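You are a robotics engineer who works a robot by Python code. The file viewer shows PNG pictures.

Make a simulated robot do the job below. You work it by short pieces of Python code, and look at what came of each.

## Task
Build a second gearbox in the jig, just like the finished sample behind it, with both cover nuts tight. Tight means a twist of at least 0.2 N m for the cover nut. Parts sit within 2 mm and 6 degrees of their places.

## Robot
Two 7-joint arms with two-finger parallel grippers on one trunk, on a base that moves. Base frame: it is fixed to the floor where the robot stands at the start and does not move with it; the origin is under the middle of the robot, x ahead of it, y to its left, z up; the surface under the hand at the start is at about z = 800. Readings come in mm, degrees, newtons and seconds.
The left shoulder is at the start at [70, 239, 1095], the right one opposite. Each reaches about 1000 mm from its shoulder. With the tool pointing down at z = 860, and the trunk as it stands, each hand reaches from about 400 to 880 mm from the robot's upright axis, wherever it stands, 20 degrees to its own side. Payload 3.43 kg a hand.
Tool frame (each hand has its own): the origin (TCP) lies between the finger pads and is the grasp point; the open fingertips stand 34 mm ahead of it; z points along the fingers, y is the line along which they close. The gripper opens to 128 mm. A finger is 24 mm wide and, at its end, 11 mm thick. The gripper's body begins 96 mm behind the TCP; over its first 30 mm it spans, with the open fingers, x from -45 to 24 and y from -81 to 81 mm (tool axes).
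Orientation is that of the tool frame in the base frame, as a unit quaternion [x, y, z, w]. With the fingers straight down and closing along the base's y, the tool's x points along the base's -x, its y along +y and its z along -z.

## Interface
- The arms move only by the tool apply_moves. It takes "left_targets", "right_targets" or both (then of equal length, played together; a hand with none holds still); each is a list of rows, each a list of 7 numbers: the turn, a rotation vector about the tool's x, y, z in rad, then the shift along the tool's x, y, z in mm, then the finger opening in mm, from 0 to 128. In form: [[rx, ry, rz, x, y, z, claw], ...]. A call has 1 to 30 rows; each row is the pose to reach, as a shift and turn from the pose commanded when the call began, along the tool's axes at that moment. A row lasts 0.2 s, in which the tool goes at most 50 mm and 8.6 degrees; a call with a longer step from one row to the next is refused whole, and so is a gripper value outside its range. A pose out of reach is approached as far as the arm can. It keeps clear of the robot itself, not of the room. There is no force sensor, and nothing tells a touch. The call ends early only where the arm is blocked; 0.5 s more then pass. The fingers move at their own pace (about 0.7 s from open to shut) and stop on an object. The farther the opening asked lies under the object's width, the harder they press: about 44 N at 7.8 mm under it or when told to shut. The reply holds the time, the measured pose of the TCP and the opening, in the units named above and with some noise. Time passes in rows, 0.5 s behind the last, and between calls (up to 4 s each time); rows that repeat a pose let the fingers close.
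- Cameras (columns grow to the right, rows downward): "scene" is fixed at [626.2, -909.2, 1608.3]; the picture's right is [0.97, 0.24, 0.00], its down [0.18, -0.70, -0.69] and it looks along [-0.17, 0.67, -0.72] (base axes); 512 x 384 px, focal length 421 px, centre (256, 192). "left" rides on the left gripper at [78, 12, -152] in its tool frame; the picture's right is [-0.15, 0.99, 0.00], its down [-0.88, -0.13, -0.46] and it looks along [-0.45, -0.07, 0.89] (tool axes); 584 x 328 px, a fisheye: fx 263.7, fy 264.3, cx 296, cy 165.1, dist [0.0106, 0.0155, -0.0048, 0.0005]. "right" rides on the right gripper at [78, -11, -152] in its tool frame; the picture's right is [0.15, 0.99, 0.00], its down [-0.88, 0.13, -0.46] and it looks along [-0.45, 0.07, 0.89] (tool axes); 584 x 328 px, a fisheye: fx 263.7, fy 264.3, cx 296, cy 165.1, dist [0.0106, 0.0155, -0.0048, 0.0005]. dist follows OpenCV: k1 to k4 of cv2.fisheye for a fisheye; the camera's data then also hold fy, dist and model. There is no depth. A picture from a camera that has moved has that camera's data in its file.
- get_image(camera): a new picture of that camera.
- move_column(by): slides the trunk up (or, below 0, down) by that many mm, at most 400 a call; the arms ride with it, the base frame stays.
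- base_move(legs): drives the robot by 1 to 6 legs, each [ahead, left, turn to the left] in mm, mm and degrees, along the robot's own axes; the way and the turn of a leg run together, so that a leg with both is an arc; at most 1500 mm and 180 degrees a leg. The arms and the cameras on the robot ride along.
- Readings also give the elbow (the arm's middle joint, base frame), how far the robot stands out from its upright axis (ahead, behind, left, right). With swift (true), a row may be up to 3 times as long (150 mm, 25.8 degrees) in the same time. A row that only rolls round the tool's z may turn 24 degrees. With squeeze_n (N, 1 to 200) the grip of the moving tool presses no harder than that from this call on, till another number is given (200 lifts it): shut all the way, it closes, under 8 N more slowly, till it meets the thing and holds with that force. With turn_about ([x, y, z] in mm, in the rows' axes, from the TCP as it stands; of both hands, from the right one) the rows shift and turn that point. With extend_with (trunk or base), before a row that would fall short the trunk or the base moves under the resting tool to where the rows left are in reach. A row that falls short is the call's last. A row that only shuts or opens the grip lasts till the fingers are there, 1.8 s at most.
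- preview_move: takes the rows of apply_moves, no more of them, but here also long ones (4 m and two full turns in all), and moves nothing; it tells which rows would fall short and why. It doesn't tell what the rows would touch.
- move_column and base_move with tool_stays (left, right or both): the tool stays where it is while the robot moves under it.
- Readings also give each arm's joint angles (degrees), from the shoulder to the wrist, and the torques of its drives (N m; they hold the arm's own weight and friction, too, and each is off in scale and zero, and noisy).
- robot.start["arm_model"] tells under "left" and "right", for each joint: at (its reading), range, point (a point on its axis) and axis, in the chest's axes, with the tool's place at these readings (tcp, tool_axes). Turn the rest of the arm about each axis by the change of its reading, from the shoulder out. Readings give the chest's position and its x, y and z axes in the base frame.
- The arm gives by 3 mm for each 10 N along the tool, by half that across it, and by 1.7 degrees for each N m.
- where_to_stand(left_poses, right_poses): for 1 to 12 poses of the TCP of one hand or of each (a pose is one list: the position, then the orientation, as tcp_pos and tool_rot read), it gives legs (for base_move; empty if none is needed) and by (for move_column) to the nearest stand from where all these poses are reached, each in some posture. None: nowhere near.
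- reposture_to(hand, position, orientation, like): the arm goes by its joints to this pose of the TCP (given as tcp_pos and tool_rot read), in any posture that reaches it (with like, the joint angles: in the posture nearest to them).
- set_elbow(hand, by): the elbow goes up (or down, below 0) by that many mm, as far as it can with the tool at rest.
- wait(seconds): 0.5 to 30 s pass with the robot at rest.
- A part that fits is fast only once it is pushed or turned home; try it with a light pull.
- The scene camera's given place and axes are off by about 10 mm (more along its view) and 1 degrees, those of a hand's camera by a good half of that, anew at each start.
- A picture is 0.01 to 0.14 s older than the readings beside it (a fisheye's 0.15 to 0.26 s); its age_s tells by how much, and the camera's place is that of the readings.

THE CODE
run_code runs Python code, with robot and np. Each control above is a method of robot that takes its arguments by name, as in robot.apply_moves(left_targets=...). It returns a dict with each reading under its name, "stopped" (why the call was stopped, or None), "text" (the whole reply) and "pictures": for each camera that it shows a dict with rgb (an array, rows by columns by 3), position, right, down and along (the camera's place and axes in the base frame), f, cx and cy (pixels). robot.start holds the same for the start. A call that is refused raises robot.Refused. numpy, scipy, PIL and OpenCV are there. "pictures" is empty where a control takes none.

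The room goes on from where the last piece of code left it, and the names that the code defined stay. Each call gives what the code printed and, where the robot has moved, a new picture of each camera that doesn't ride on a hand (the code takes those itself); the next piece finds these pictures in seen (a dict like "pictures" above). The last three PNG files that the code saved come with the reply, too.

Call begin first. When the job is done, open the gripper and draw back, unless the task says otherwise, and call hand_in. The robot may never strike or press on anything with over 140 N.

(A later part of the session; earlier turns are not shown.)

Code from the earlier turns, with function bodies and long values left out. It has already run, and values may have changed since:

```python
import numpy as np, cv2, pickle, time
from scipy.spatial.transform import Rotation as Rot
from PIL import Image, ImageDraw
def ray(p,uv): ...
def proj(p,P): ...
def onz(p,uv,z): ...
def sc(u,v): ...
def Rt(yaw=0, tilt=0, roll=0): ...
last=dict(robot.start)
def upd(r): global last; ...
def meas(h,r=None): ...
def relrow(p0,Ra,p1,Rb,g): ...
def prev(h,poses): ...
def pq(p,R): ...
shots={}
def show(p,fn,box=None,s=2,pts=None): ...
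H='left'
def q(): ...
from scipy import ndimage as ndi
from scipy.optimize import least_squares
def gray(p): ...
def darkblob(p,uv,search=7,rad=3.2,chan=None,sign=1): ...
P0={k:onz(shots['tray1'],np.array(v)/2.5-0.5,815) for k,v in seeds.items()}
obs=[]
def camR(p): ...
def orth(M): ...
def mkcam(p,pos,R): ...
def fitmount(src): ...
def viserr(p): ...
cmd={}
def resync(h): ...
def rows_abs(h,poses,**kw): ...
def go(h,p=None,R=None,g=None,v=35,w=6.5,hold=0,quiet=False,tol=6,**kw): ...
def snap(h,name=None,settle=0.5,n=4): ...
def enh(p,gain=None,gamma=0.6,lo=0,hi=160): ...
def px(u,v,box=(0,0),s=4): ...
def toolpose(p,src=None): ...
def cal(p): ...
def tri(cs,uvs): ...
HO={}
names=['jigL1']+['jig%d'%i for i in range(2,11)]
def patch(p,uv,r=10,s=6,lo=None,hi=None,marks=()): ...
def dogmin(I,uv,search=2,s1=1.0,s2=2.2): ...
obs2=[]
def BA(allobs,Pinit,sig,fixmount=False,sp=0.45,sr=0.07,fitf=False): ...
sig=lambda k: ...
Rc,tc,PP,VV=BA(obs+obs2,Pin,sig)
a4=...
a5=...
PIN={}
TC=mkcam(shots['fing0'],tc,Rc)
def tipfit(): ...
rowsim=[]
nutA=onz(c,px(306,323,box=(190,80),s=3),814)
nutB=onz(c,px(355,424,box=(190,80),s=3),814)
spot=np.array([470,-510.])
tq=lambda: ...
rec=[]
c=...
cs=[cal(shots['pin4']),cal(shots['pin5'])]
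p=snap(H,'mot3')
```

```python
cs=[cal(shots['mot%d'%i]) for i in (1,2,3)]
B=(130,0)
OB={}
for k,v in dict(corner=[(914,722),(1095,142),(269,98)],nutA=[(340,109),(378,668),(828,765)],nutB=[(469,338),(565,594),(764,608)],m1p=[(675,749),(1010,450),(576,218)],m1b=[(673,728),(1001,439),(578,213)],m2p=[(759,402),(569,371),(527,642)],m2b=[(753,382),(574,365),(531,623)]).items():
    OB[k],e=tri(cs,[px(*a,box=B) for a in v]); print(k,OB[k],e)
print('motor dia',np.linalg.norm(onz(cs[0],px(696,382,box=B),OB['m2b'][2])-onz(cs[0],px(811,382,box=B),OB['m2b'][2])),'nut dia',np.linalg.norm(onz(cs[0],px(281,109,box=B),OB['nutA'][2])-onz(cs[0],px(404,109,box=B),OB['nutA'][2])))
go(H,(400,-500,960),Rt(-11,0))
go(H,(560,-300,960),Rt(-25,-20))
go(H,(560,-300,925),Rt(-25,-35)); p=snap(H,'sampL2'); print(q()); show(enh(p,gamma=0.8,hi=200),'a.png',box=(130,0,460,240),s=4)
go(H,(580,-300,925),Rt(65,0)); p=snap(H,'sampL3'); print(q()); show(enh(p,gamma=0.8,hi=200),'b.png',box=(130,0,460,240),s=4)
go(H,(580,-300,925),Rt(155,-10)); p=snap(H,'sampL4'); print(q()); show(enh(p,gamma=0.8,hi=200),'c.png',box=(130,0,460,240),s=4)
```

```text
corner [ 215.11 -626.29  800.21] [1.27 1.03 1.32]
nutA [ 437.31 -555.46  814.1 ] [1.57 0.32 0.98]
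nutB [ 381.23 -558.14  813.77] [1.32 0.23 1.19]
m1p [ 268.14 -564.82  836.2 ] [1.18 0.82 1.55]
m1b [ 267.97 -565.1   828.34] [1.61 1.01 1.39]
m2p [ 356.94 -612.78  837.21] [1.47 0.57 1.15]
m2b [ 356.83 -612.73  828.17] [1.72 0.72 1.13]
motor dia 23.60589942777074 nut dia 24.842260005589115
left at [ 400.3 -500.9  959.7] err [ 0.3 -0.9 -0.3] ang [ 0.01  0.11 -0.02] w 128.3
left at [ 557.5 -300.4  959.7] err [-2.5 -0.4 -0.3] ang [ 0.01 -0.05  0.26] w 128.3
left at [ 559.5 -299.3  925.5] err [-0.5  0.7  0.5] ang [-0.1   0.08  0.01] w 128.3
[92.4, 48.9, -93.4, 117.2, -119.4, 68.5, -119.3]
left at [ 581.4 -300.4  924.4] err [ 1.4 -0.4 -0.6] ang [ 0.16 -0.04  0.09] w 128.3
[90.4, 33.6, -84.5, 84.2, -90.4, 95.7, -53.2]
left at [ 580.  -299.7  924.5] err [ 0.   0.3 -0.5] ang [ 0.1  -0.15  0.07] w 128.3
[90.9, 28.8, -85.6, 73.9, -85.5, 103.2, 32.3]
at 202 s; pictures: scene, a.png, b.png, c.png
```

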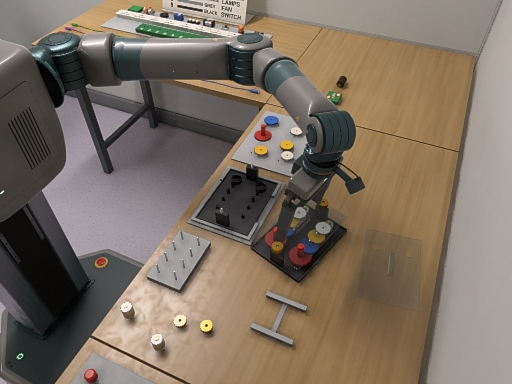

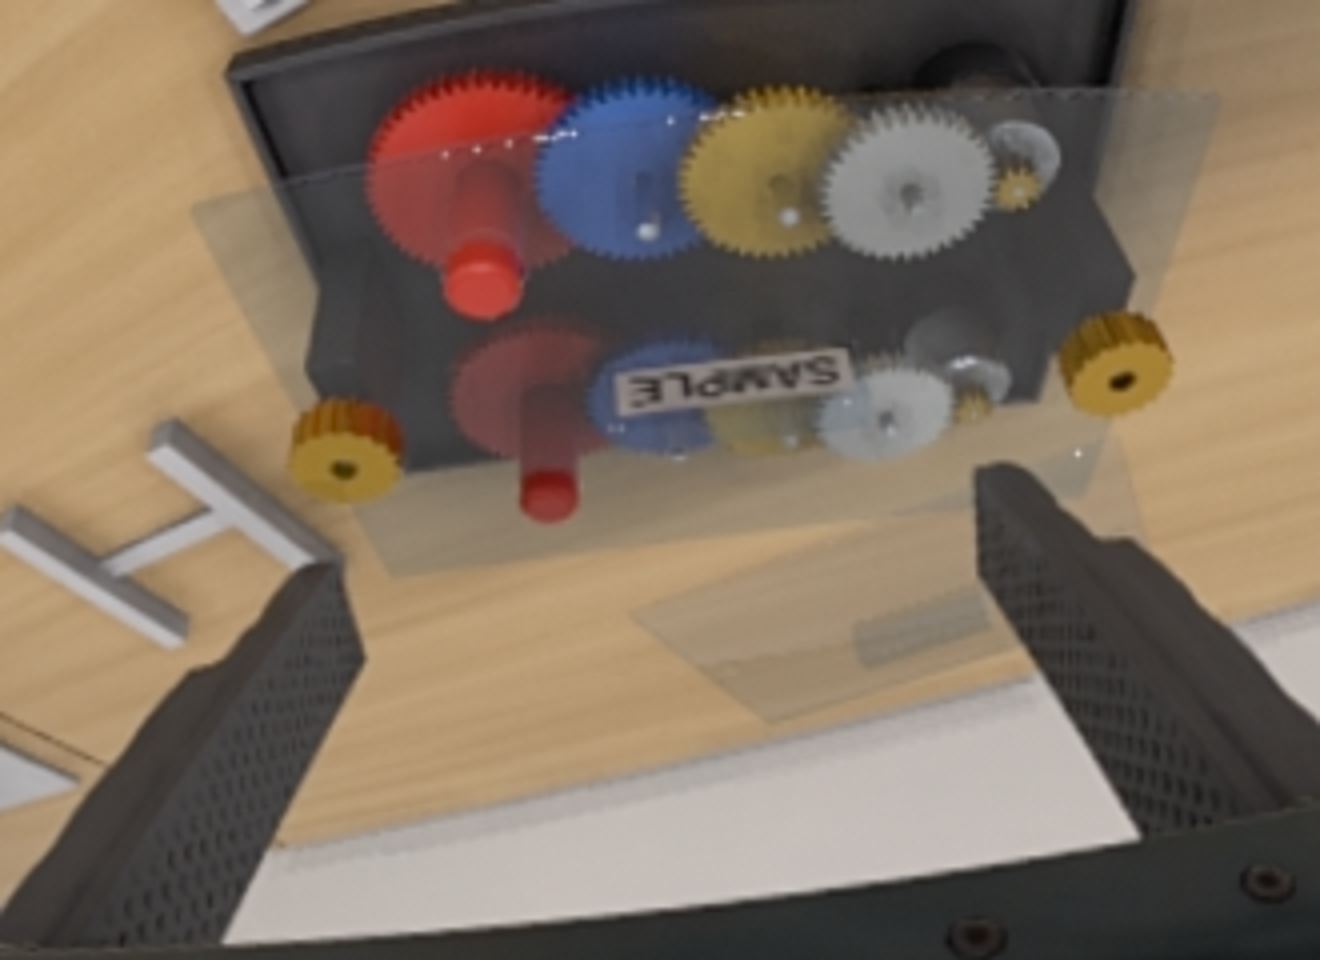

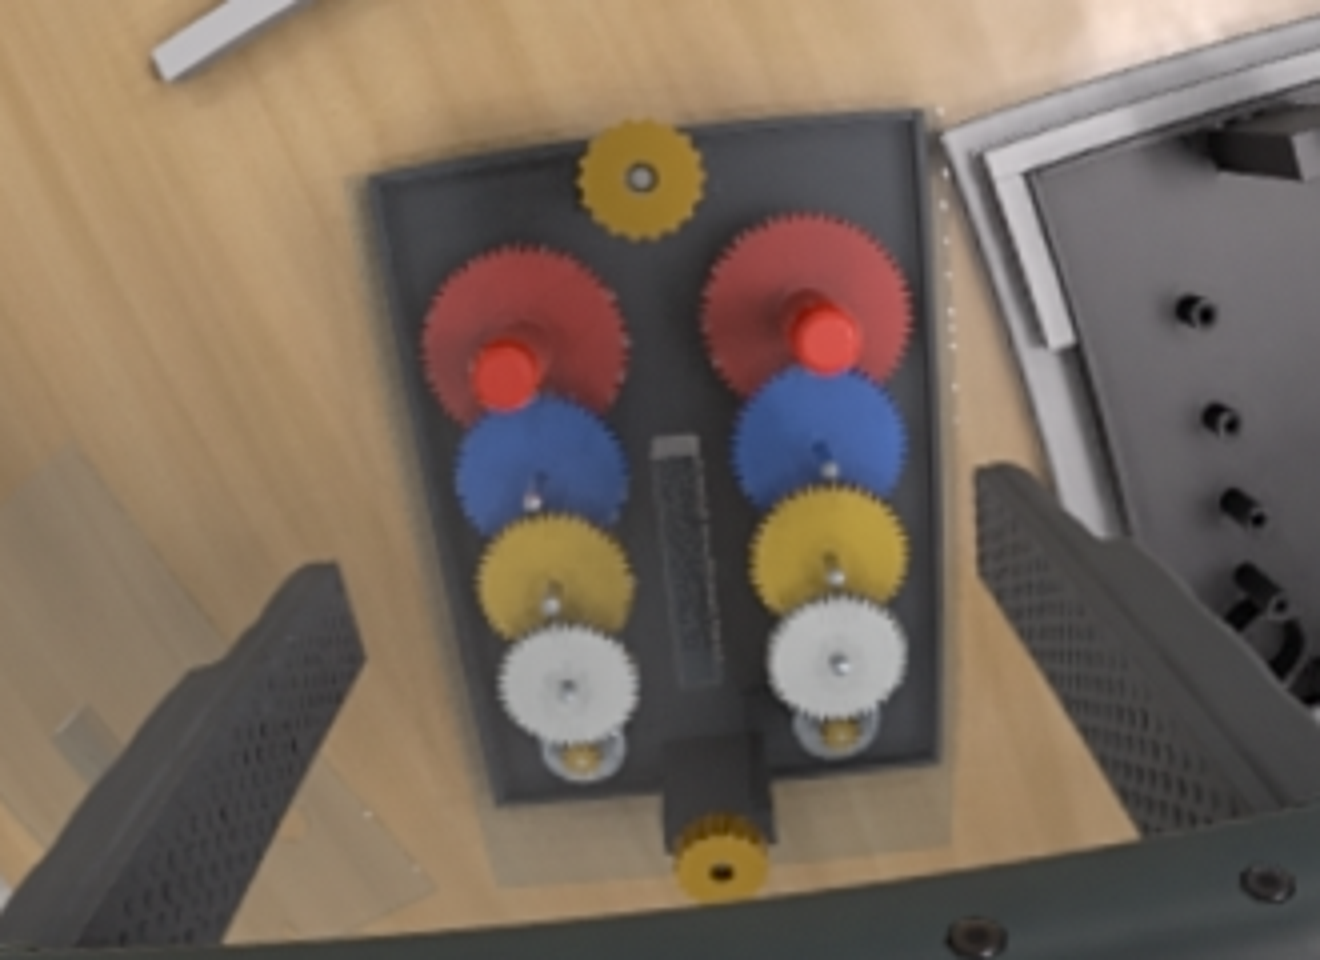

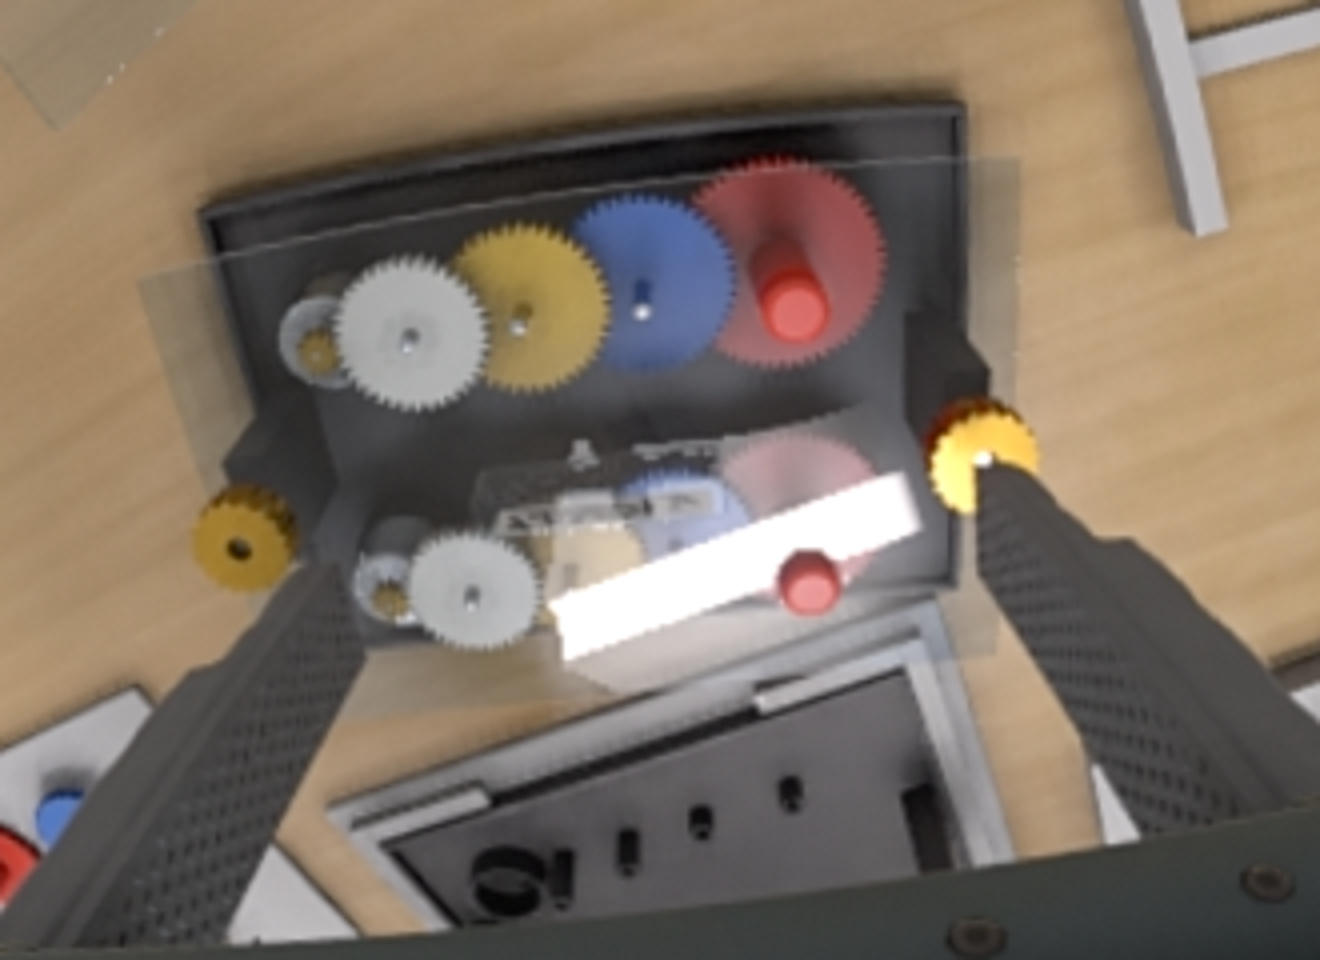

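```python
shots['sampL1']['f32']=shots['sampL1']['rgb'].astype(np.float32); shots['pinL1']['f32']=shots['pinL1']['rgb'].astype(np.float32)
SP={'sampL1':dict(NR=(569,330),NB=(706,352),NY=(819,370),NW=(918,388),NM=(1006,407),n0=(376,457),FR=(527,627),FB=(665,641),FY=(775,657),FW=(877,672),FM=(962,683),c1=(441,225),c2=(1104,321),c3=(378,707),c4=(1031,801),k1=(392,203),k2=(1160,315)),
'sampL2':dict(NR=(483,285),NB=(648,231),NY=(789,216),NW=(911,197),NM=(1019,190),n0=(344,469),n1=(1121,381),FR=(549,500),FB=(680,455),FY=(791,440),FW=(886,423),FM=(973,410),c1=(228,74),k1=(192,209),k2=(1221,93),k3=(394,576)),
'sampL3':dict(NR=(826,340),NB=(829,469),NY=(836,577),NW=(840,664),NM=(842,735),FR=(505,377),FB=(533,498),FY=(551,604),FW=(568,690),FM=(582,760),n0=(641,177),n1=(722,873),c1=(922,110),c3=(371,177),c4=(497,805),c2=(941,765),k4=(498,887),k2=(951,845)),
'sampL4':dict(FR=(795,308),FB=(642,310),FY=(519,326),FW=(409,340),FM=(317,353),NR=(809,586),NW=(472,598),NM=(389,600),n1=(238,548),n0=(984,459),c3=(965,104),c4=(198,214),k3=(1019,157),k4=(138,277),k1=(995,650))}
SA={}
for k in sorted({k for v in SP.values() for k in v}):
    ns=[n for n in SP if k in SP[n]]
    SA[k],e=tri([cal(shots[n]) for n in ns],[px(*SP[n][k],box=B) for n in ns]); print(k,SA[k],e)
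o=(SA['n0']+SA['n1'])/2; ev=SA['n1']-SA['n0']; ev[2]=0; print('nut dist',np.linalg.norm(ev)); ev/=np.linalg.norm(ev); eu=np.array([ev[1],-ev[0],0])
for k in SA: print(k,np.array([(SA[k]-o)@eu,(SA[k]-o)@ev,SA[k][2]]))
```

```text
FB [ 607.16 -315.92  845.25] [0.72 0.41 0.55 0.86]
FM [ 641.93 -247.12  840.64] [1.   0.15 0.34 0.92]
FR [ 592.35 -345.28  854.66] [0.86 0.24 0.28 0.98]
FW [ 631.44 -267.88  842.53] [0.54 0.48 0.3  0.87]
FY [ 619.73 -290.93  844.78] [1.02 0.51 0.36 0.57]
NB [ 542.91 -283.62  845.41] [0.78 0.4  0.76]
NM [ 578.3  -214.56  840.49] [1.1  0.42 0.26 0.85]
NR [ 528.3  -312.76  854.29] [0.92 0.25 0.36 1.04]
NW [ 567.22 -235.31  842.57] [1.21 0.31 0.46 0.9 ]
NY [ 555.62 -258.57  845.46] [0.69 0.44 0.55]
c1 [ 474.17 -342.07  809.05] [0.27 0.26 0.12]
c2 [ 561.63 -171.03  814.74] [0.02 0.02]
c3 [ 601.45 -405.91  809.72] [0.52 0.41 0.4 ]
c4 [ 688.71 -232.3   810.23] [0.45 0.75 0.45]
k1 [ 478.97 -344.84  850.05] [1.03 0.12 0.89]
k2 [ 566.9  -169.6   849.65] [0.56 0.3  0.59]
k3 [ 596.25 -403.42  850.64] [0.22 0.3 ]
k4 [ 684.57 -229.46  850.49] [0.04 0.05]
n0 [ 542.5  -364.84  864.76] [0.84 0.46 0.04 1.21]
n1 [ 621.3  -209.29  865.06] [0.73 0.14 0.53]
nut dist 174.37708396660634
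FB [ 35.57 -14.32 845.25]
FM [ 35.5   62.76 840.64]
FR [ 35.62 -47.21 854.66]
FW [ 35.53  39.5  842.53]
FY [ 35.49  13.65 844.78]
NB [-36.34 -14.55 845.41]
NM [-35.97  63.05 840.49]
NR [-36.21 -47.14 854.29]
NW [-36.49  39.54 842.57]
NY [-36.33  13.54 845.46]
c1 [-71.25 -97.75 809.05]
c2 [-70.52  94.35 814.74]
c3 [ 71.15 -97.18 809.72]
c4 [ 70.54  97.12 810.23]
k1 [-65.72 -98.05 850.05]
k2 [-66.47  98.01 849.65]
k3 [ 65.37 -97.31 850.64]
k4 [ 65.56  97.78 850.49]
n0 [  0.   -87.19 864.76]
n1 [  0.    87.19 865.06]
at 202 s; pictures: none, as the robot has not moved
```

```python
HO={k:PP[k] for k in HO}
JY=-np.degrees(np.arctan2(*(HO['FW']+HO['NW']-HO['FR']-HO['NR'])[:2]))
EV=np.array([-np.sin(np.radians(JY)),np.cos(np.radians(JY)),0]); EU=np.array([EV[1],-EV[0],0])
JO=(HO['FR']+HO['NR'])/2+47.2*EV; JO[2]=0
def J(u,v,z): return JO+u*EU+v*EV+np.array([0,0,z])
def toJ(P): d=np.array(P)-JO; return np.array([d@EU,d@EV,d[2]])
print(JY,JO)
for k in HO: print(k,toJ(HO[k]))
def circ(P,r,n=40):
    a=np.linspace(0,2*np.pi,n,endpoint=False); return np.array(P)+r*np.c_[np.cos(a),np.sin(a),0*a]
mod=np.vstack([circ(J(u,62.9,818),13.5,16) for u in (-36,36)]+[[J(0,v,z) for v in (-87.2,87.2) for z in (851,865)]]+[[J(u,v,814) for u in (-71,71) for v in (-97.3,97.3)]]+[list(HO.values())])
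for n,f in (('jig3','a.png'),('jig5','b.png'),('jig9','c.png')):
    c=cal(shots[n]); show(enh(c),f,box=(150,0,450,240),s=4,pts=proj(c,mod))
```

```text
-10.020181960732048 [ 405.02 -205.04    0.  ]
FR [ 35.93 -47.17 821.21]
FB [ 35.87 -14.14 821.7 ]
FY [ 36.06  13.95 827.9 ]
FW [ 35.97  40.01 833.94]
NR [-35.93 -47.23 821.22]
NB [-36.49 -14.29 821.24]
NY [-36.1   13.78 827.6 ]
NW [-35.97  39.54 834.5 ]
at 202 s; pictures: a.png, b.png, c.png
```

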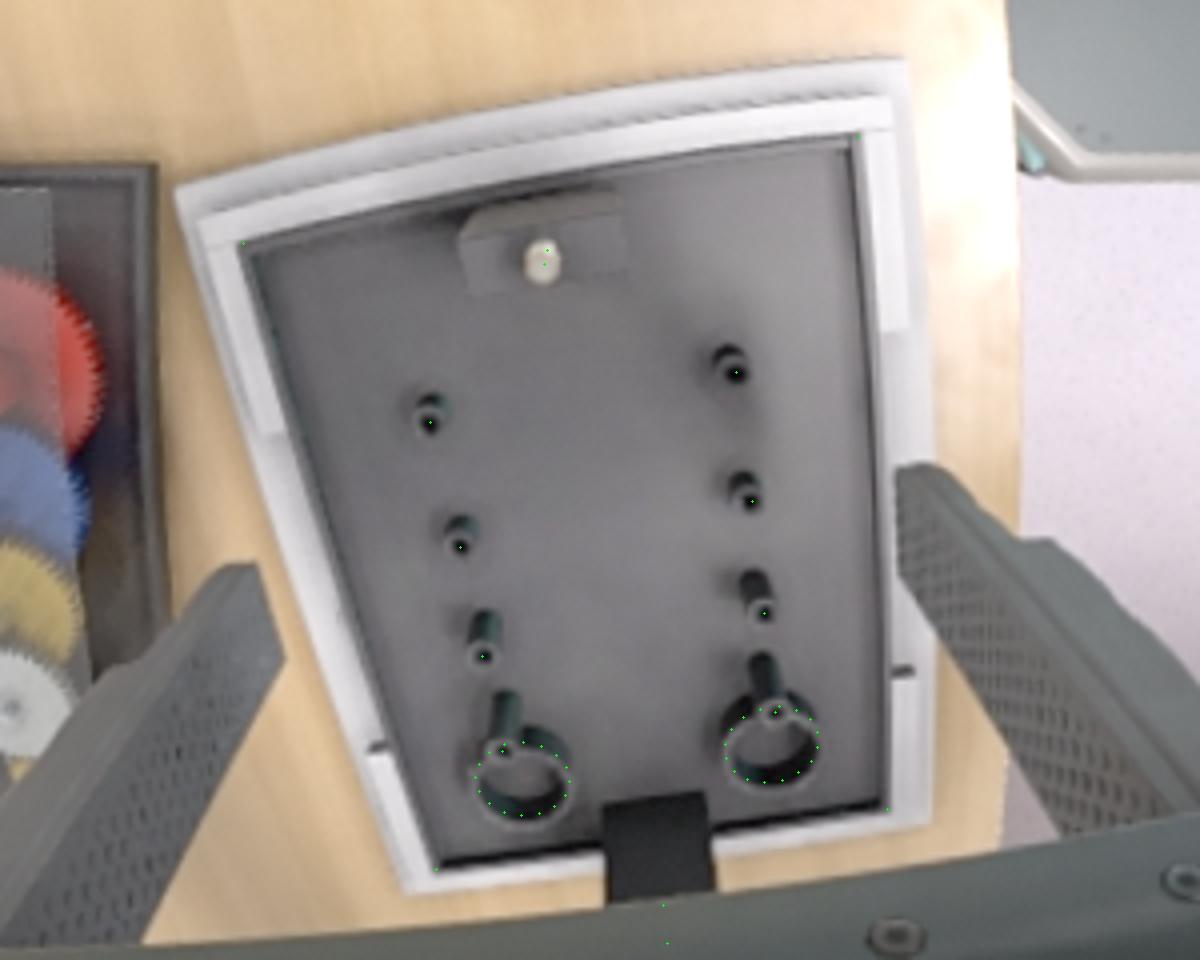

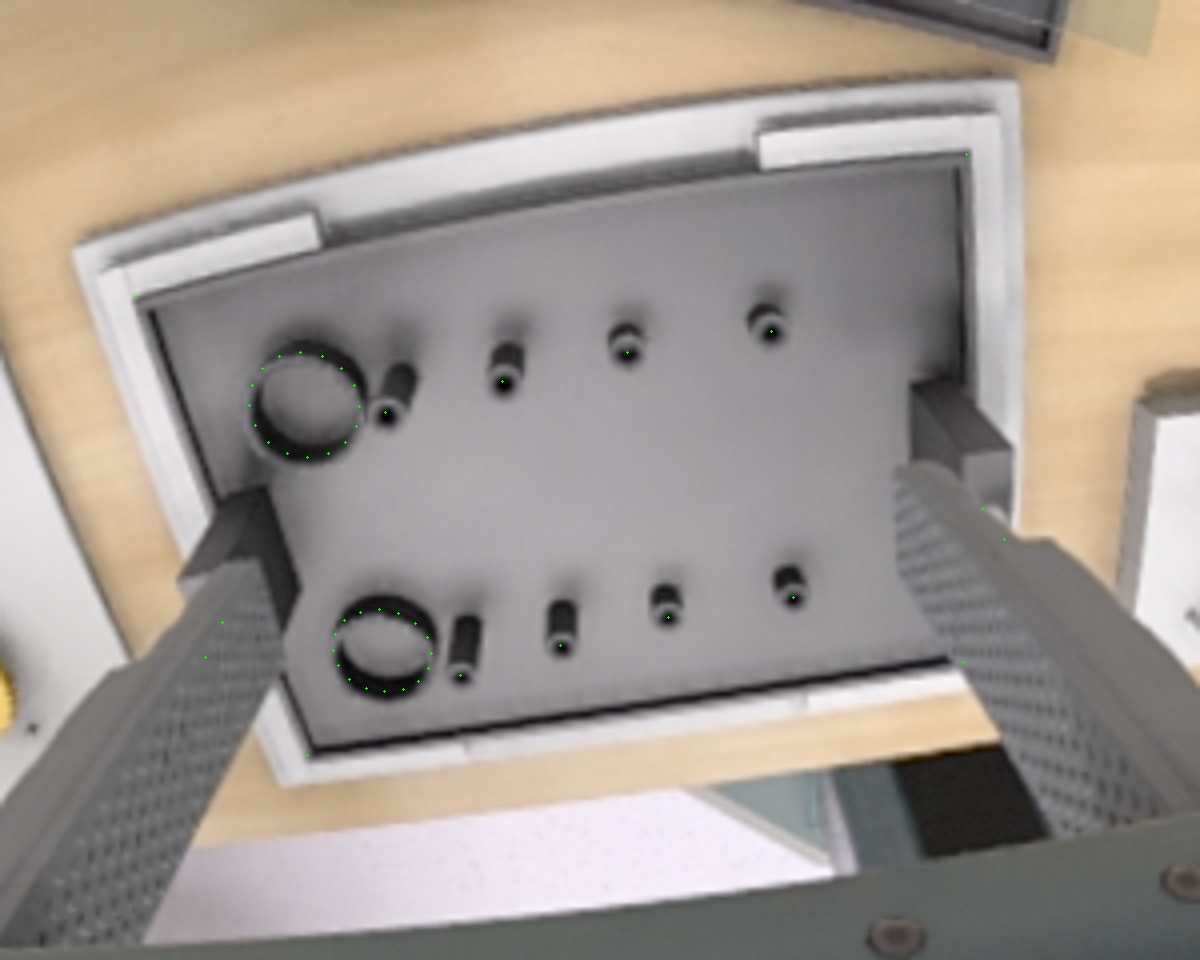

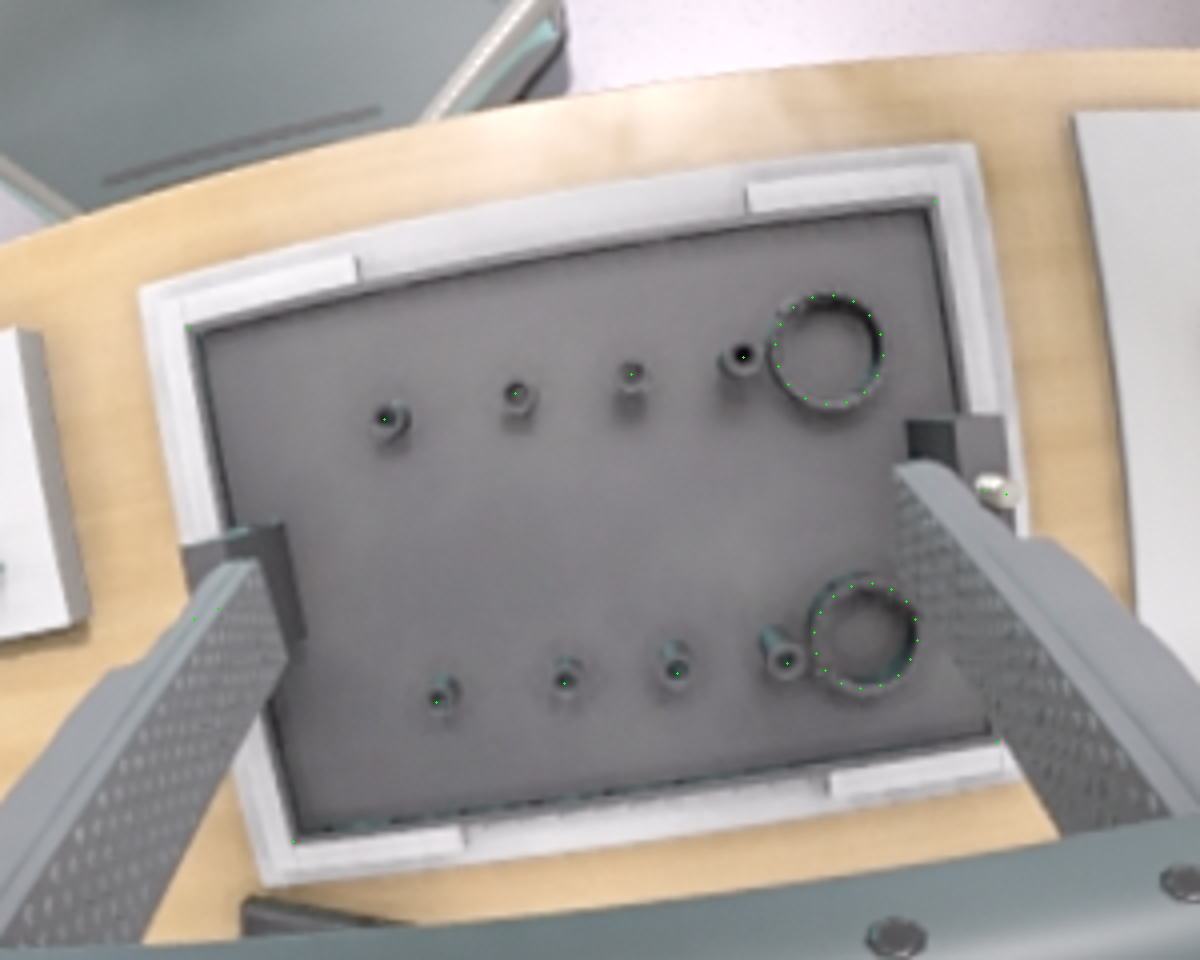

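```python
# fixed mask of the gripper in the picture, by opening
def fingermask(w,extra=3):
    m=np.zeros((328,584),np.uint8)
    for s in (-1,1):
        pts=[(x,s*(w/2+y),z) for x,y,z in [(a,b,c) for a in (-12,13) for b,c in [(0,34),(12,34),(12,5),(0,-60)]]+[(a,b,c) for a in (-16,16) for b,c in [(20,8),(28,-60),(0,-60)]]]
        cv2.fillConvexPoly(m,cv2.convexHull(np.round(proj(TC,pts)).astype(np.int32)),1)
    body=np.array([(95,275),(112,234),(200,234),(300,227),(400,211),(480,193),(495,210),(530,300),(530,327),(75,327)],np.int32)
    cv2.fillPoly(m,[body],1)
    return cv2.dilate(m,np.ones((2*extra+1,2*extra+1),np.uint8))>0
TC=mkcam(shots['fing0'],tc,Rc)
# edges: name: (axis, sign, offset, z, slope, ranges, kind)
ED={'h-v':[1,-1,97.3,814,0,[(-67,-28),(28,67)],'h'],'h+v':[1,1,97.3,814,0,[(-67,-28),(28,67)],'h'],
    'h-u':[0,-1,71,814,0,[(-93,-60),(60,93)],'h'],'h+u':[0,1,71,814,0,[(-93,-60),(60,93)],'h'],
    'p-v':[1,-1,110.5,804,0,[(-78,-30),(30,78)],'p'],'p+v':[1,1,110.5,804,0,[(-78,-30),(30,78)],'p'],
    'p-u':[0,-1,84,804,0,[(-104,104)],'p'],'p+u':[0,1,84,804,0,[(-90,104)],'p']}
def edpts(e,s,off=None,z=None,sl=None):
    ax,sg=e[0],e[1]; off=e[2] if off is None else off; z=e[3] if z is None else z; sl=e[4] if sl is None else sl
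    a=sg*off+sl*s/100
    u,v=(a,s) if ax==0 else (s,a)
    return JO+np.outer(u,EU)+np.outer(v,EV)+np.array([0,0,z])
def findedges(c,W=3.5,mask=None):
    F=c['f32']; G=F.mean(2); Sat=(F[...,0]-F[...,2]); mk=fingermask(c['w'])
    if mask is not None: mk=mk|mask
    out=[]; t=np.arange(-W-2,W+2.01,0.25)
    for k,e in ED.items():
        s=np.concatenate([np.arange(a,b,3.) for a,b in e[5]])
        P=edpts(e,s); uv=proj(c,P); tg=proj(c,edpts(e,s+1))-uv; tg/=np.linalg.norm(tg,axis=1)[:,None]
        nr=np.c_[-tg[:,1],tg[:,0]]; o=proj(c,edpts(e,s,off=e[2]+1))-uv; nr*=np.sign((nr*o).sum(1))[:,None]
        for i in range(len(s)):
            x=uv[i]+t[:,None]*nr[i]
            if x.min()<2 or x[:,0].max()>581 or x[:,1].max()>325 or np.hypot(*(uv[i]-(296,165)))>270: continue
            if mk[np.round(x[:,1]).astype(int),np.round(x[:,0]).astype(int)].any(): continue
            def prof(I): return np.mean([ndi.map_coordinates(I,[x[:,1]+d*tg[i,1],x[:,0]+d*tg[i,0]],order=1) for d in (-1,0,1)],0)
            g=prof(G); sa=prof(Sat)
            pr=g if e[6]=='h' else sa
            d=ndi.gaussian_filter1d(pr,2.5,order=1); j=8+d[8:-8].argmax()
            if j<=8 or j>=len(t)-9: continue
            lo,hi=pr[j-8],pr[j+8]
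            if e[6]=='h' and not (hi>1.6*lo and hi-lo>25 and abs(sa[j+8])<16 and abs(sa[j-8])<12): continue
            if e[6]=='p' and not (hi-lo>25 and lo<18 and g[j-8]>50): continue
            dj=0.5*(d[j-1]-d[j+1])/(d[j-1]-2*d[j]+d[j+1])
            out.append((k,s[i],uv[i]+(t[j]+dj*0.25)*nr[i],nr[i]))
    return out
def calV(n):
    p=shots[n]; t,R=toolpose(p); vv=VV[n]; t=t+vv[:3]; R=Rot.from_rotvec(np.radians(vv[3:])).as_matrix()@R
    c=mkcam(p,t+R@tc,R@Rc); c['t']=t;c['Rt']=R; return c
EO={n:findedges(calV(n)) for n in names}
for n in names:
    c=calV(n); s=n+' '
    for k,e in ED.items():
        o=[a for a in EO[n] if a[0]==k]
        if o:
            r=((np.array([a[2] for a in o])-proj(c,edpts(e,np.array([a[1] for a in o]))))*np.array([a[3] for a in o])).sum(1)
            s+='%s %d %.2f/%.2f  '%(k,len(o),np.median(r),r.std())
    print(s)
show(enh(shots['jig2']),'a.png',box=(150,0,450,240),s=4,pts=[a[2] for a in EO['jig2']])
```

```text
jigL1 h-v 13 1.04/0.08  h+v 13 0.46/0.10  h-u 22 0.68/0.40  h+u 18 1.17/0.16  p+v 3 3.33/0.03  p-u 48 3.07/0.16  
jig2 h-v 26 1.17/0.23  h-u 22 0.83/0.28  h+u 22 1.58/0.25  p-u 33 3.18/0.08  p+u 1 3.37/0.00  
jig3 h-v 26 1.61/0.23  h+v 26 0.97/0.19  h-u 22 0.95/0.17  h+u 22 1.69/0.33  p+v 23 3.22/0.09  p-u 20 3.14/0.12  p+u 1 3.36/0.00  
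jig4 h-v 13 0.69/0.13  h+v 17 0.77/0.15  h-u 21 0.50/0.48  h+u 22 1.25/0.35  p+v 3 3.34/0.02  p-u 63 3.13/0.10  
jig5 h-v 13 1.44/0.09  h+v 16 1.19/0.28  h-u 18 1.02/0.30  h+u 22 1.84/0.27  p-u 53 3.27/0.09  
jig6 h-v 22 1.05/0.10  h+v 26 0.74/0.24  h-u 22 0.82/0.22  h+u 14 1.10/0.27  p+v 7 3.22/0.08  p-u 33 3.12/0.12  
jig7 h-v 26 1.07/0.23  h+v 9 0.79/0.11  h-u 12 0.58/0.17  h+u 11 1.94/0.08  p-u 40 3.02/0.10  
jig8 h-v 26 1.46/0.23  h+v 2 0.70/0.03  h-u 11 0.40/0.09  h+u 2 1.58/0.06  p-u 34 3.22/0.13  
jig9 h-v 17 0.89/0.15  h+v 13 0.89/0.65  h-u 22 0.70/0.40  h+u 20 1.65/0.20  p-v 1 3.37/0.00  p-u 51 3.13/0.17  
jig10 h-v 18 1.02/0.21  h+v 13 1.03/0.11  h-u 22 1.40/0.31  h+u 19 1.26/0.28  p-v 1 3.37/0.00  p+u 25 3.29/0.09
at 202 s; pictures: a.png
```

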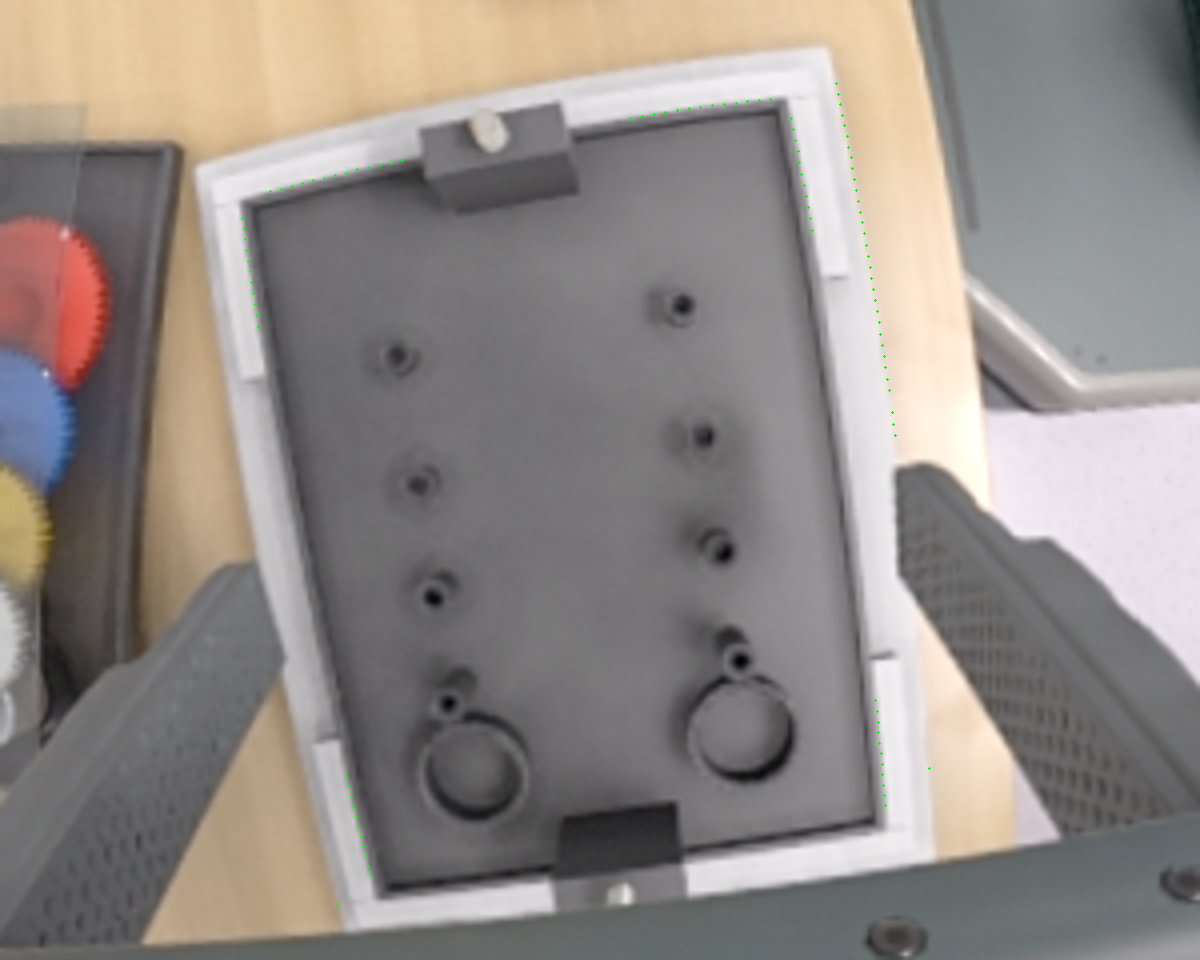

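```python
for k in ED: ED[k][2]+= 1.1 if k[0]=='h' else 3.8
EO={n:findedges(calV(n)) for n in names}
ek=list(ED)
obs3=[(n,'S'+k,px(*SP[n][k],box=B)) for n in SP for k in SP[n] if k in ('NR','FR','NB','FB','NY','FY','NM','FM','n0','n1')]
for k,v in dict(corner=[(914,722),(1095,142),(269,98)],nutA=[(340,109),(378,668),(828,765)],nutB=[(469,338),(565,594),(764,608)],m1p=[(675,749),(1010,450),(576,218)],m2p=[(759,402),(569,371),(527,642)]).items():
    obs3+=[('mot%d'%(i+1),'O'+k,px(*a,box=B)) for i,a in enumerate(v)]
Pin={**PP,**{'S'+k:v for k,v in SA.items()},**{'O'+k:v for k,v in OB.items()}}
allobs=obs+obs2+obs3
sig=lambda k: 0.12 if k in P0 else (0.25 if k in HO else 0.35)
ks=sorted({o[1] for o in allobs}); vs=sorted({o[0] for o in allobs})
base={n:toolpose(shots[n]) for n in vs}; byv={n:[o for o in allobs if o[0]==n] for n in vs}
EG={n:[(k,np.array([a[1] for a in EO[n] if a[0]==k]),np.array([a[2] for a in EO[n] if a[0]==k]),np.array([a[3] for a in EO[n] if a[0]==k])) for k in ek if any(a[0]==k for a in EO[n])] for n in EO}
def unpack(x):
    return Rc@Rot.from_rotvec(x[:3]/100).as_matrix(),tc+x[3:6],x[6:30].reshape(8,3),x[30:30+3*len(ks)].reshape(-1,3),x[30+3*len(ks):].reshape(-1,6)
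def res(x,verb=False):
    Rc_,tc_,E,P,V=unpack(x); out=[]
    for n,vv in zip(vs,V):
        t,R=base[n]; t=t+vv[:3]; R=Rot.from_rotvec(np.radians(vv[3:])).as_matrix()@R
        c=mkcam(shots[n],t+R@tc_,R@Rc_); o=byv[n]
        r0=(proj(c,P[[ks.index(a[1]) for a in o]])-np.array([a[2] for a in o]))
        out.append((r0/np.array([sig(a[1]) for a in o])[:,None]).ravel()); s=''
        for k,ss,uv,nr in EG.get(n,[]):
            r=((uv-proj(c,edpts(ED[k],ss,*E[ek.index(k)])))*nr).sum(1); out.append(r/0.15/np.sqrt(max(len(ss),2)/2)); s+=' %s %.2f/%.2f'%(k,r.mean(),r.std())
        if verb: print(n,vv,r0.mean(0),s)
    out.append((V/np.array([0.5]*3+[0.1]*3)).ravel())
    return np.concatenate(out)
x0=np.r_[np.zeros(6),np.ravel([ED[k][2:5] for k in ek]),np.ravel([Pin[k] for k in ks]),np.zeros(6*len(vs))]
s=least_squares(res,x0,loss='soft_l1',f_scale=1.5,x_scale='jac')
res(s.x,True)
Rc_,tc_,E,P,V=unpack(s.x); print(np.degrees(s.x[:3]/100),tc_); print(dict(zip(ek,E)))
for k in HO: print(k,toJ(P[ks.index(k)]))
```

```text
jig10 [ 0.63 -0.66 -0.44 -0.04  0.17 -0.06] [ 0.06 -0.1 ]  h-v -0.03/0.06 h+v 0.08/0.11 h-u 0.04/0.07 h+u -0.15/0.21 p-v -0.07/0.04 p+v -0.11/0.07 p-u 0.09/0.09 p+u 0.21/0.08
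jig2 [ 0.13  0.15  0.24 -0.   -0.   -0.  ] [-0.02 -0.02]  h-v 0.02/0.07 h-u 0.03/0.13 h+u 0.07/0.07 p-v 0.04/0.03 p-u -0.07/0.07 p+u -0.08/0.09
jig3 [ 0.05 -0.48 -0.01 -0.02  0.04  0.02] [-0.02  0.05]  h-v 0.02/0.09 h+v 0.02/0.17 h-u 0.13/0.20 h+u 0.10/0.06 p-v -0.06/0.05 p+v 0.02/0.08 p-u -0.08/0.12 p+u -0.03/0.09
jig4 [-0.23  0.01  0.62  0.02  0.02  0.02] [-0.16  0.16]  h-v -0.07/0.11 h+v 0.00/0.10 h-u -0.23/0.51 h+u -0.13/0.11 p-v 0.04/0.06 p+v 0.06/0.06 p-u 0.02/0.09
jig5 [ 0.42  0.17 -0.69  0.02 -0.23 -0.09] [ 0.07 -0.01]  h-v 0.11/0.11 h+v 0.00/0.12 h-u 0.08/0.29 h+u 0.00/0.14 p-v -0.11/0.09 p+v -0.10/0.04 p-u 0.13/0.06 p+u 0.21/0.57
jig6 [-0.64  0.33 -0.57  0.07 -0.01  0.01] [-0.07  0.04]  h-v 0.01/0.09 h+v 0.01/0.09 h-u -0.01/0.09 h+u -0.07/0.12 p-v 0.04/0.05 p+v 0.01/0.10 p-u 0.01/0.08 p+u -0.06/0.05
jig7 [-0.18  0.35  0.23  0.02  0.05  0.08] [-0.1  -0.02]  h-v -0.08/0.09 h+v -0.00/0.06 h-u -0.07/0.16 h+u 0.04/0.06 p-v 0.11/0.06 p+v 0.06/0.02 p-u -0.07/0.10 p+u -0.03/0.10
jig8 [-0.18 -0.55  0.4   0.04  0.03 -0.01] [-0.28 -0.02]  h-v 0.01/0.06 h+v -0.12/0.04 h-u -0.07/0.07 h+u 0.22/0.00 p-v 0.04/0.04 p-u 0.05/0.08 p+u 0.04/0.04
jig9 [ 0.51 -0.02  0.47 -0.1  -0.01 -0.01] [0.19 0.08]  h-v -0.01/0.07 h+v -0.09/0.62 h-u -0.03/0.15 h+u 0.08/0.10 p-v -0.02/0.03 p+v 0.03/0.07 p-u -0.07/0.07 p+u -0.09/0.06
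jigL1 [-0.45  0.52 -0.36  0.01 -0.07  0.02] [-0.09 -0.18]  h-v 0.01/0.09 h+v -0.07/0.11 h-u -0.04/0.38 h+u -0.07/0.12 p-v 0.01/0.07 p+v 0.05/0.09 p-u 0.02/0.09 p+u -0.07/0.12
mot1 [-0.36 -0.71  0.3  -0.04  0.06 -0.01] [0.07 0.04] 
mot2 [ 0.52 -0.09 -0.55  0.01 -0.06  0.05] [-0.05  0.  ] 
mot3 [-0.1   1.01  0.17  0.04 -0.01 -0.03] [ 0.05 -0.01] 
sampL1 [ 0.57  0.4   0.04  0.03 -0.03 -0.03] [0.03 0.02] 
sampL2 [-0.05 -0.12 -0.21 -0.   -0.01 -0.01] [-0.03 -0.  ] 
sampL3 [-0.06  0.09 -0.05 -0.01  0.01  0.01] [-0.    0.01] 
sampL4 [-0.39 -0.37  0.22 -0.02  0.04  0.02] [0.03 0.03] 
tray1 [-0.04  0.14 -0.7   0.01 -0.01 -0.03] [-0.  0.] 
tray10 [-0.14  0.31 -0.16  0.01 -0.03 -0.01] [-0.  0.] 
tray11 [-0.1  -0.61  0.05 -0.06  0.02  0.01] [-0.01 -0.01] 
tray12 [-0.71  0.36 -0.41  0.02  0.03  0.04] [ 0.   -0.01] 
tray13 [ 0.02 -0.07  0.18 -0.04 -0.07  0.07] [0.   0.01] 
tray2 [-0.    0.54  0.64  0.04  0.02  0.08] [-0.    0.01] 
tray3 [-0.16 -0.38  0.11 -0.04  0.01 -0.02] [-0.    0.01] 
tray4 [ 0.66  0.04 -0.17  0.02 -0.01 -0.02] [ 0.   -0.01] 
tray5 [-0.43 -0.23 -0.04 -0.01  0.04 -0.01] [-0.    0.01] 
tray6 [ 0.13  0.42  0.17  0.03  0.   -0.04] [-0.01  0.  ] 
tray7 [-0.29 -0.72 -0.19 -0.04  0.03 -0.01] [-0.01 -0.01] 
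tray8 [ 0.54 -0.16  0.18  0.01 -0.    0.04] [-0. -0.] 
tray9 [ 0.73  0.19  0.27  0.   -0.02 -0.07] [-0.01  0.01] 
[ 0.08 -0.07  0.08] [  77.5    15.2  -160.94]
{'h-v': array([ 98.48, 813.07,   0.23]), 'h+v': array([ 97.9 , 814.09,   0.19]), 'h-u': array([ 71.81, 813.46,  -0.09]), 'h+u': array([ 72.33, 814.01,  -0.15]), 'p-v': array([115.07, 803.83,   0.16]), 'p+v': array([114.36, 805.07,   0.2 ]), 'p-u': array([ 87.48, 804.33,  -0.14]), 'p+u': array([ 88.54, 803.51,  -0.21])}
FR [ 35.67 -47.08 820.94]
FB [ 35.67 -14.18 821.45]
FY [ 35.92  13.86 827.58]
FW [ 35.89  39.86 833.52]
NR [-35.95 -47.07 820.83]
NB [-36.45 -14.17 820.9 ]
NY [-36.13  13.92 826.75]
NW [-35.94  39.63 833.67]
at 202 s; pictures: none, as the robot has not moved
```

```python
Rc,tc=Rc_,tc_; TC=mkcam(shots['fing0'],tc,Rc)
for k,e in zip(ek,E): ED[k][2:5]=list(e)
PP=dict(zip(ks,P)); VV=dict(zip(vs,V))
LV=dict(R=(-47.1,821.0),B=(-14.2,821.1),Y=(13.9,827.3),W=(39.75,833.6))
HO={r+k:J(u-0.15,v,z) for r,u in (('F',35.92),('N',-35.92)) for k,(v,z) in LV.items()}
def camat(p,t,R):
    c=mkcam(p,t+R@tc,R@Rc); c['t']=t; c['Rt']=R; return c
def register(p,finder=None,mask=None,verb=False,ptobs=None):
    finder=finder or jigedges
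    t0,R0_=toolpose(p); x=np.zeros(6)
    def cam(x): return camat(p,t0+x[:3],Rot.from_rotvec(np.radians(x[3:])).as_matrix()@R0_)
    for W in (4,2):
        G=finder(cam(x),W,mask)
        if not G: print('no edges'); return cam(x)
        def res(x):
            c=cam(x); out=[((uv-proj(c,P))*nr).sum(1)/0.15/np.sqrt(max(len(P),2)/2) for k,P,uv,nr in G]
            return np.concatenate(out+[x/np.array([0.5]*3+[0.1]*3)])
        s=least_squares(res,x,loss='cauchy',f_scale=1.0); x=s.x
    c=cam(x); c['dx']=x; c['G']=G
    if verb: print('reg',x,' '.join('%s %d %.2f'%(k,len(P),np.median(((uv-proj(c,P))*nr).sum(1))) for k,P,uv,nr in G))
    return c
def jigedges(c,W,mask):
    o=findedges(c,W,mask)
    return [(k,edpts(ED[k],np.array([a[1] for a in o if a[0]==k])),np.array([a[2] for a in o if a[0]==k]),np.array([a[3] for a in o if a[0]==k])) for k in ED if any(a[0]==k for a in o)]
def lineedges(c,A,Bp,W,mask=None,step=3.,thr=12):
    F=c['f32']; mk=fingermask(c['w'])
    if mask is not None: mk=mk|mask
    L=np.linalg.norm(Bp-A); s=np.arange(4,L-4,step)/L; P=A+np.outer(s,Bp-A); uv=proj(c,P)
    tg=proj(c,P+(Bp-A)/L)-uv; tg/=np.linalg.norm(tg,axis=1)[:,None]; nr=np.c_[-tg[:,1],tg[:,0]]
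    t=np.arange(-W-2,W+2.01,0.25); o=[]
    for i in range(len(s)):
        x=uv[i]+t[:,None]*nr[i]
        if x.min()<2 or x[:,0].max()>581 or x[:,1].max()>325 or np.hypot(*(uv[i]-(296,165)))>270: continue
        if mk[np.round(x[:,1]).astype(int),np.round(x[:,0]).astype(int)].any(): continue
        pr=np.mean([ndi.map_coordinates(F[...,2],[x[:,1]+d*tg[i,1],x[:,0]+d*tg[i,0]],order=1) for d in (-1,0,1)],0)
        d=np.abs(ndi.gaussian_filter1d(pr,2.5,order=1)); j=8+d[8:-8].argmax()
        if j<=8 or j>=len(t)-9 or abs(pr[j+6]-pr[j-6])<thr: continue
        dj=0.5*(d[j-1]-d[j+1])/(d[j-1]-2*d[j]+d[j+1])
        o.append((s[i],uv[i]+(t[j]+dj*0.25)*nr[i],nr[i]))
    if not o: return None
    return np.array([a[0] for a in o]),np.array([a[1] for a in o]),np.array([a[2] for a in o])
def rect(b):
    a=np.radians(b[2]); eu=np.array([np.cos(a),np.sin(a),0]); ev=np.array([-np.sin(a),np.cos(a),0]); o=np.array([b[0],b[1],b[5]])
    return [o+i*b[3]*eu+j*b[4]*ev for i,j in ((1,-1),(1,1),(-1,1),(-1,-1))]
def rectfinder(b):
    def f(c,W,mask):
        C=rect(b); G=[]
        for i in range(4):
            o=lineedges(c,C[i],C[(i+1)%4],W,mask)
            if o: G.append((i,C[i]+np.outer(o[0],C[(i+1)%4]-C[i]),o[1],o[2]))
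        return G
    return f
def fitrect(b,vn,W=3):
    b=np.array(b,float); Vs=np.zeros((len(vn),6)); bs=[toolpose(shots[n]) for n in vn]
    def cams(Vs): return [camat(shots[n],t+v[:3],Rot.from_rotvec(np.radians(v[3:])).as_matrix()@R) for n,(t,R),v in zip(vn,bs,Vs)]
    for w in (W,2):
        C=rect(b); O=[[(i,lineedges(c,C[i],C[(i+1)%4],w)) for i in range(4)] for c in cams(Vs)]
        def res(x):
            C=rect(x[:6]); V=x[6:].reshape(-1,6); out=[]
            for c,oo in zip(cams(V),O):
                for i,o in oo:
                    if o: out.append(((o[1]-proj(c,C[i]+np.outer(o[0],C[(i+1)%4]-C[i])))*o[2]).sum(1)/0.15/np.sqrt(max(len(o[0]),2)/2))
            return np.concatenate(out+[(V/np.array([0.5]*3+[0.1]*3)).ravel()])
        s=least_squares(res,np.r_[b,Vs.ravel()],loss='cauchy',x_scale='jac'); b=s.x[:6]; Vs=s.x[6:].reshape(-1,6)
    print('rect',b,'rms',np.sqrt(np.mean(s.fun**2))); return b,dict(zip(vn,cams(Vs)))
ctr=np.mean([PIN[k][0] for k in PIN],0); d=np.array([353.63,-492.4,0])-ctr
pv=['pinL1']+['pin%d'%i for i in range(2,7)]
BLK,pc=fitrect([ctr[0],ctr[1],-10,d@EU,-d@EV,813],pv,W=4)
for k in a4:
    cs=[pc['pin4'],pc['pin5']]
    b,e1=tri(cs,[px(*a4[k][0],box=(150,0)),px(*a5[k][0],box=(150,0))])
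    t,e2=tri(cs,[px(*a4[k][1],box=(150,0)),px(*a5[k][1],box=(150,0))])
    o=np.array([BLK[0],BLK[1],0]); f=lambda P: np.array([(P-o)@EU,(P-o)@EV,P[2]])
    print(k,f(b),f(t),e1,e2)
```

```text
rect [ 324.17 -415.09   -9.93   42.57   71.02  814.54] rms 0.26687577613625474
F0 [ 22.45 -51.03 813.14] [ 22.48 -51.17 843.48] [0.06 0.06] [0.27 0.25]
F1 [ 22.47 -16.86 813.09] [ 22.44 -17.35 843.14] [0.14 0.15] [0.35 0.37]
F2 [ 22.66  17.14 813.41] [ 22.08  17.35 843.44] [0.07 0.08] [0.11 0.13]
F3 [ 22.58  51.03 813.75] [ 22.19  51.05 843.81] [0.05 0.06] [0.29 0.36]
N0 [-22.53 -51.25 813.46] [-22.82 -51.17 843.51] [0.17 0.15] [0.15 0.12]
N1 [-22.6  -17.13 813.49] [-22.87 -16.84 843.04] [0.12 0.11] [0.29 0.26]
N2 [-22.5   17.08 813.66] [-22.74  17.38 843.32] [0.06 0.06] [0.06 0.07]
N3 [-22.93  51.19 813.94] [-22.71  51.14 843.35] [0.31 0.33] [0.1  0.11]
at 202 s; pictures: none, as the robot has not moved
```

```python
BO=np.array([BLK[0],BLK[1],0]); ba=np.radians(BLK[2]); BU=np.array([np.cos(ba),np.sin(ba),0]); BV=np.array([-np.sin(ba),np.cos(ba),0])
PT={r+str(i):BO+u*BU+v*BV+np.array([0,0,843.6]) for r,u in (('F',22.45),('N',-22.65)) for i,v in enumerate((-51.15,-17.05,17.1,51.1))}
blkf=rectfinder(BLK)
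Z=np.array([0,0,1.])
def servo(gpt,P,finder=None,tol=0.25,tolz=0.6,maxit=8,verb=True,mask=None,gain=0.8,n=3):
    """bring tool-frame point gpt to world P, by pictures"""
    for it in range(maxit):
        p=snap(H,n=n,settle=0.5); c=register(p,finder,mask=mask)
        e=c['t']+c['Rt']@gpt-P
        if verb: print('  servo',it,'e(u,v,z)',np.array([e@EU,e@EV,e[2]]))
        if (np.hypot(e[0],e[1])<tol and abs(e[2])<tolz) or it==maxit-1: break
        go(H,cmd[H][0]-gain*e,quiet=True)
    c['e']=e
    return c
RP=Rt(80,-15); dpin=RP.T@(-Z); gtop=np.array([5,0,34.])-10*dpin
go(H,(560,-320,960),Rt(120,0))
go(H,PT['F3']+45*Z-RP@gtop,RP,g=22)
go(H,PT['F3']+15*Z-RP@gtop,v=15)
c=servo(gtop,PT['F3']+15*Z,blkf,tol=0.5)
go(H,cmd[H][0]-15*Z,v=8)
c=servo(gtop,PT['F3'],blkf)
show(c,'a.png',box=(220,60,380,200),s=7,pts=proj(c,[PT['F3'],PT['F3']-29.6*Z]))
```

```text
left at [ 561.1 -319.4  958.9] err [ 1.1  0.6 -1.1] ang [ 0.35 -0.07  0.16] w 128.3
left at [ 353.2 -371.6  912.1] err [-1.2   0.93 -0.64] ang [-0.01 -0.15 -0.08] w 21.7
left at [ 353.9 -371.6  881. ] err [-0.5   0.93 -1.74] ang [-0.08 -0.08  0.09] w 21.7
  servo 0 e(u,v,z) [-1.32  0.38 -0.34]
  servo 1 e(u,v,z) [0.01 0.85 1.13]
  servo 2 e(u,v,z) [ 0.52 -1.28 -0.72]
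  servo 3 e(u,v,z) [-0.03 -0.18 -0.36]
left at [ 354.7 -372.8  867.3] err [-0.34 -0.2  -0.39] ang [-0.08 -0.08  0.09] w 21.7
  servo 0 e(u,v,z) [-0.79 -0.96  0.33]
  servo 1 e(u,v,z) [0.59 0.34 0.06]
  servo 2 e(u,v,z) [ 0.18  0.09 -0.74]
  servo 3 e(u,v,z) [-0.29 -0.39 -0.4 ]
  servo 4 e(u,v,z) [ 0.12 -0.3  -0.21]
  servo 5 e(u,v,z) [-0.62  0.22  0.26]
  servo 6 e(u,v,z) [-0.2   0.27  0.44]
  servo 7 e(u,v,z) [ 0.72  0.42 -0.11]
at 220 s; pictures: scene, a.png
```

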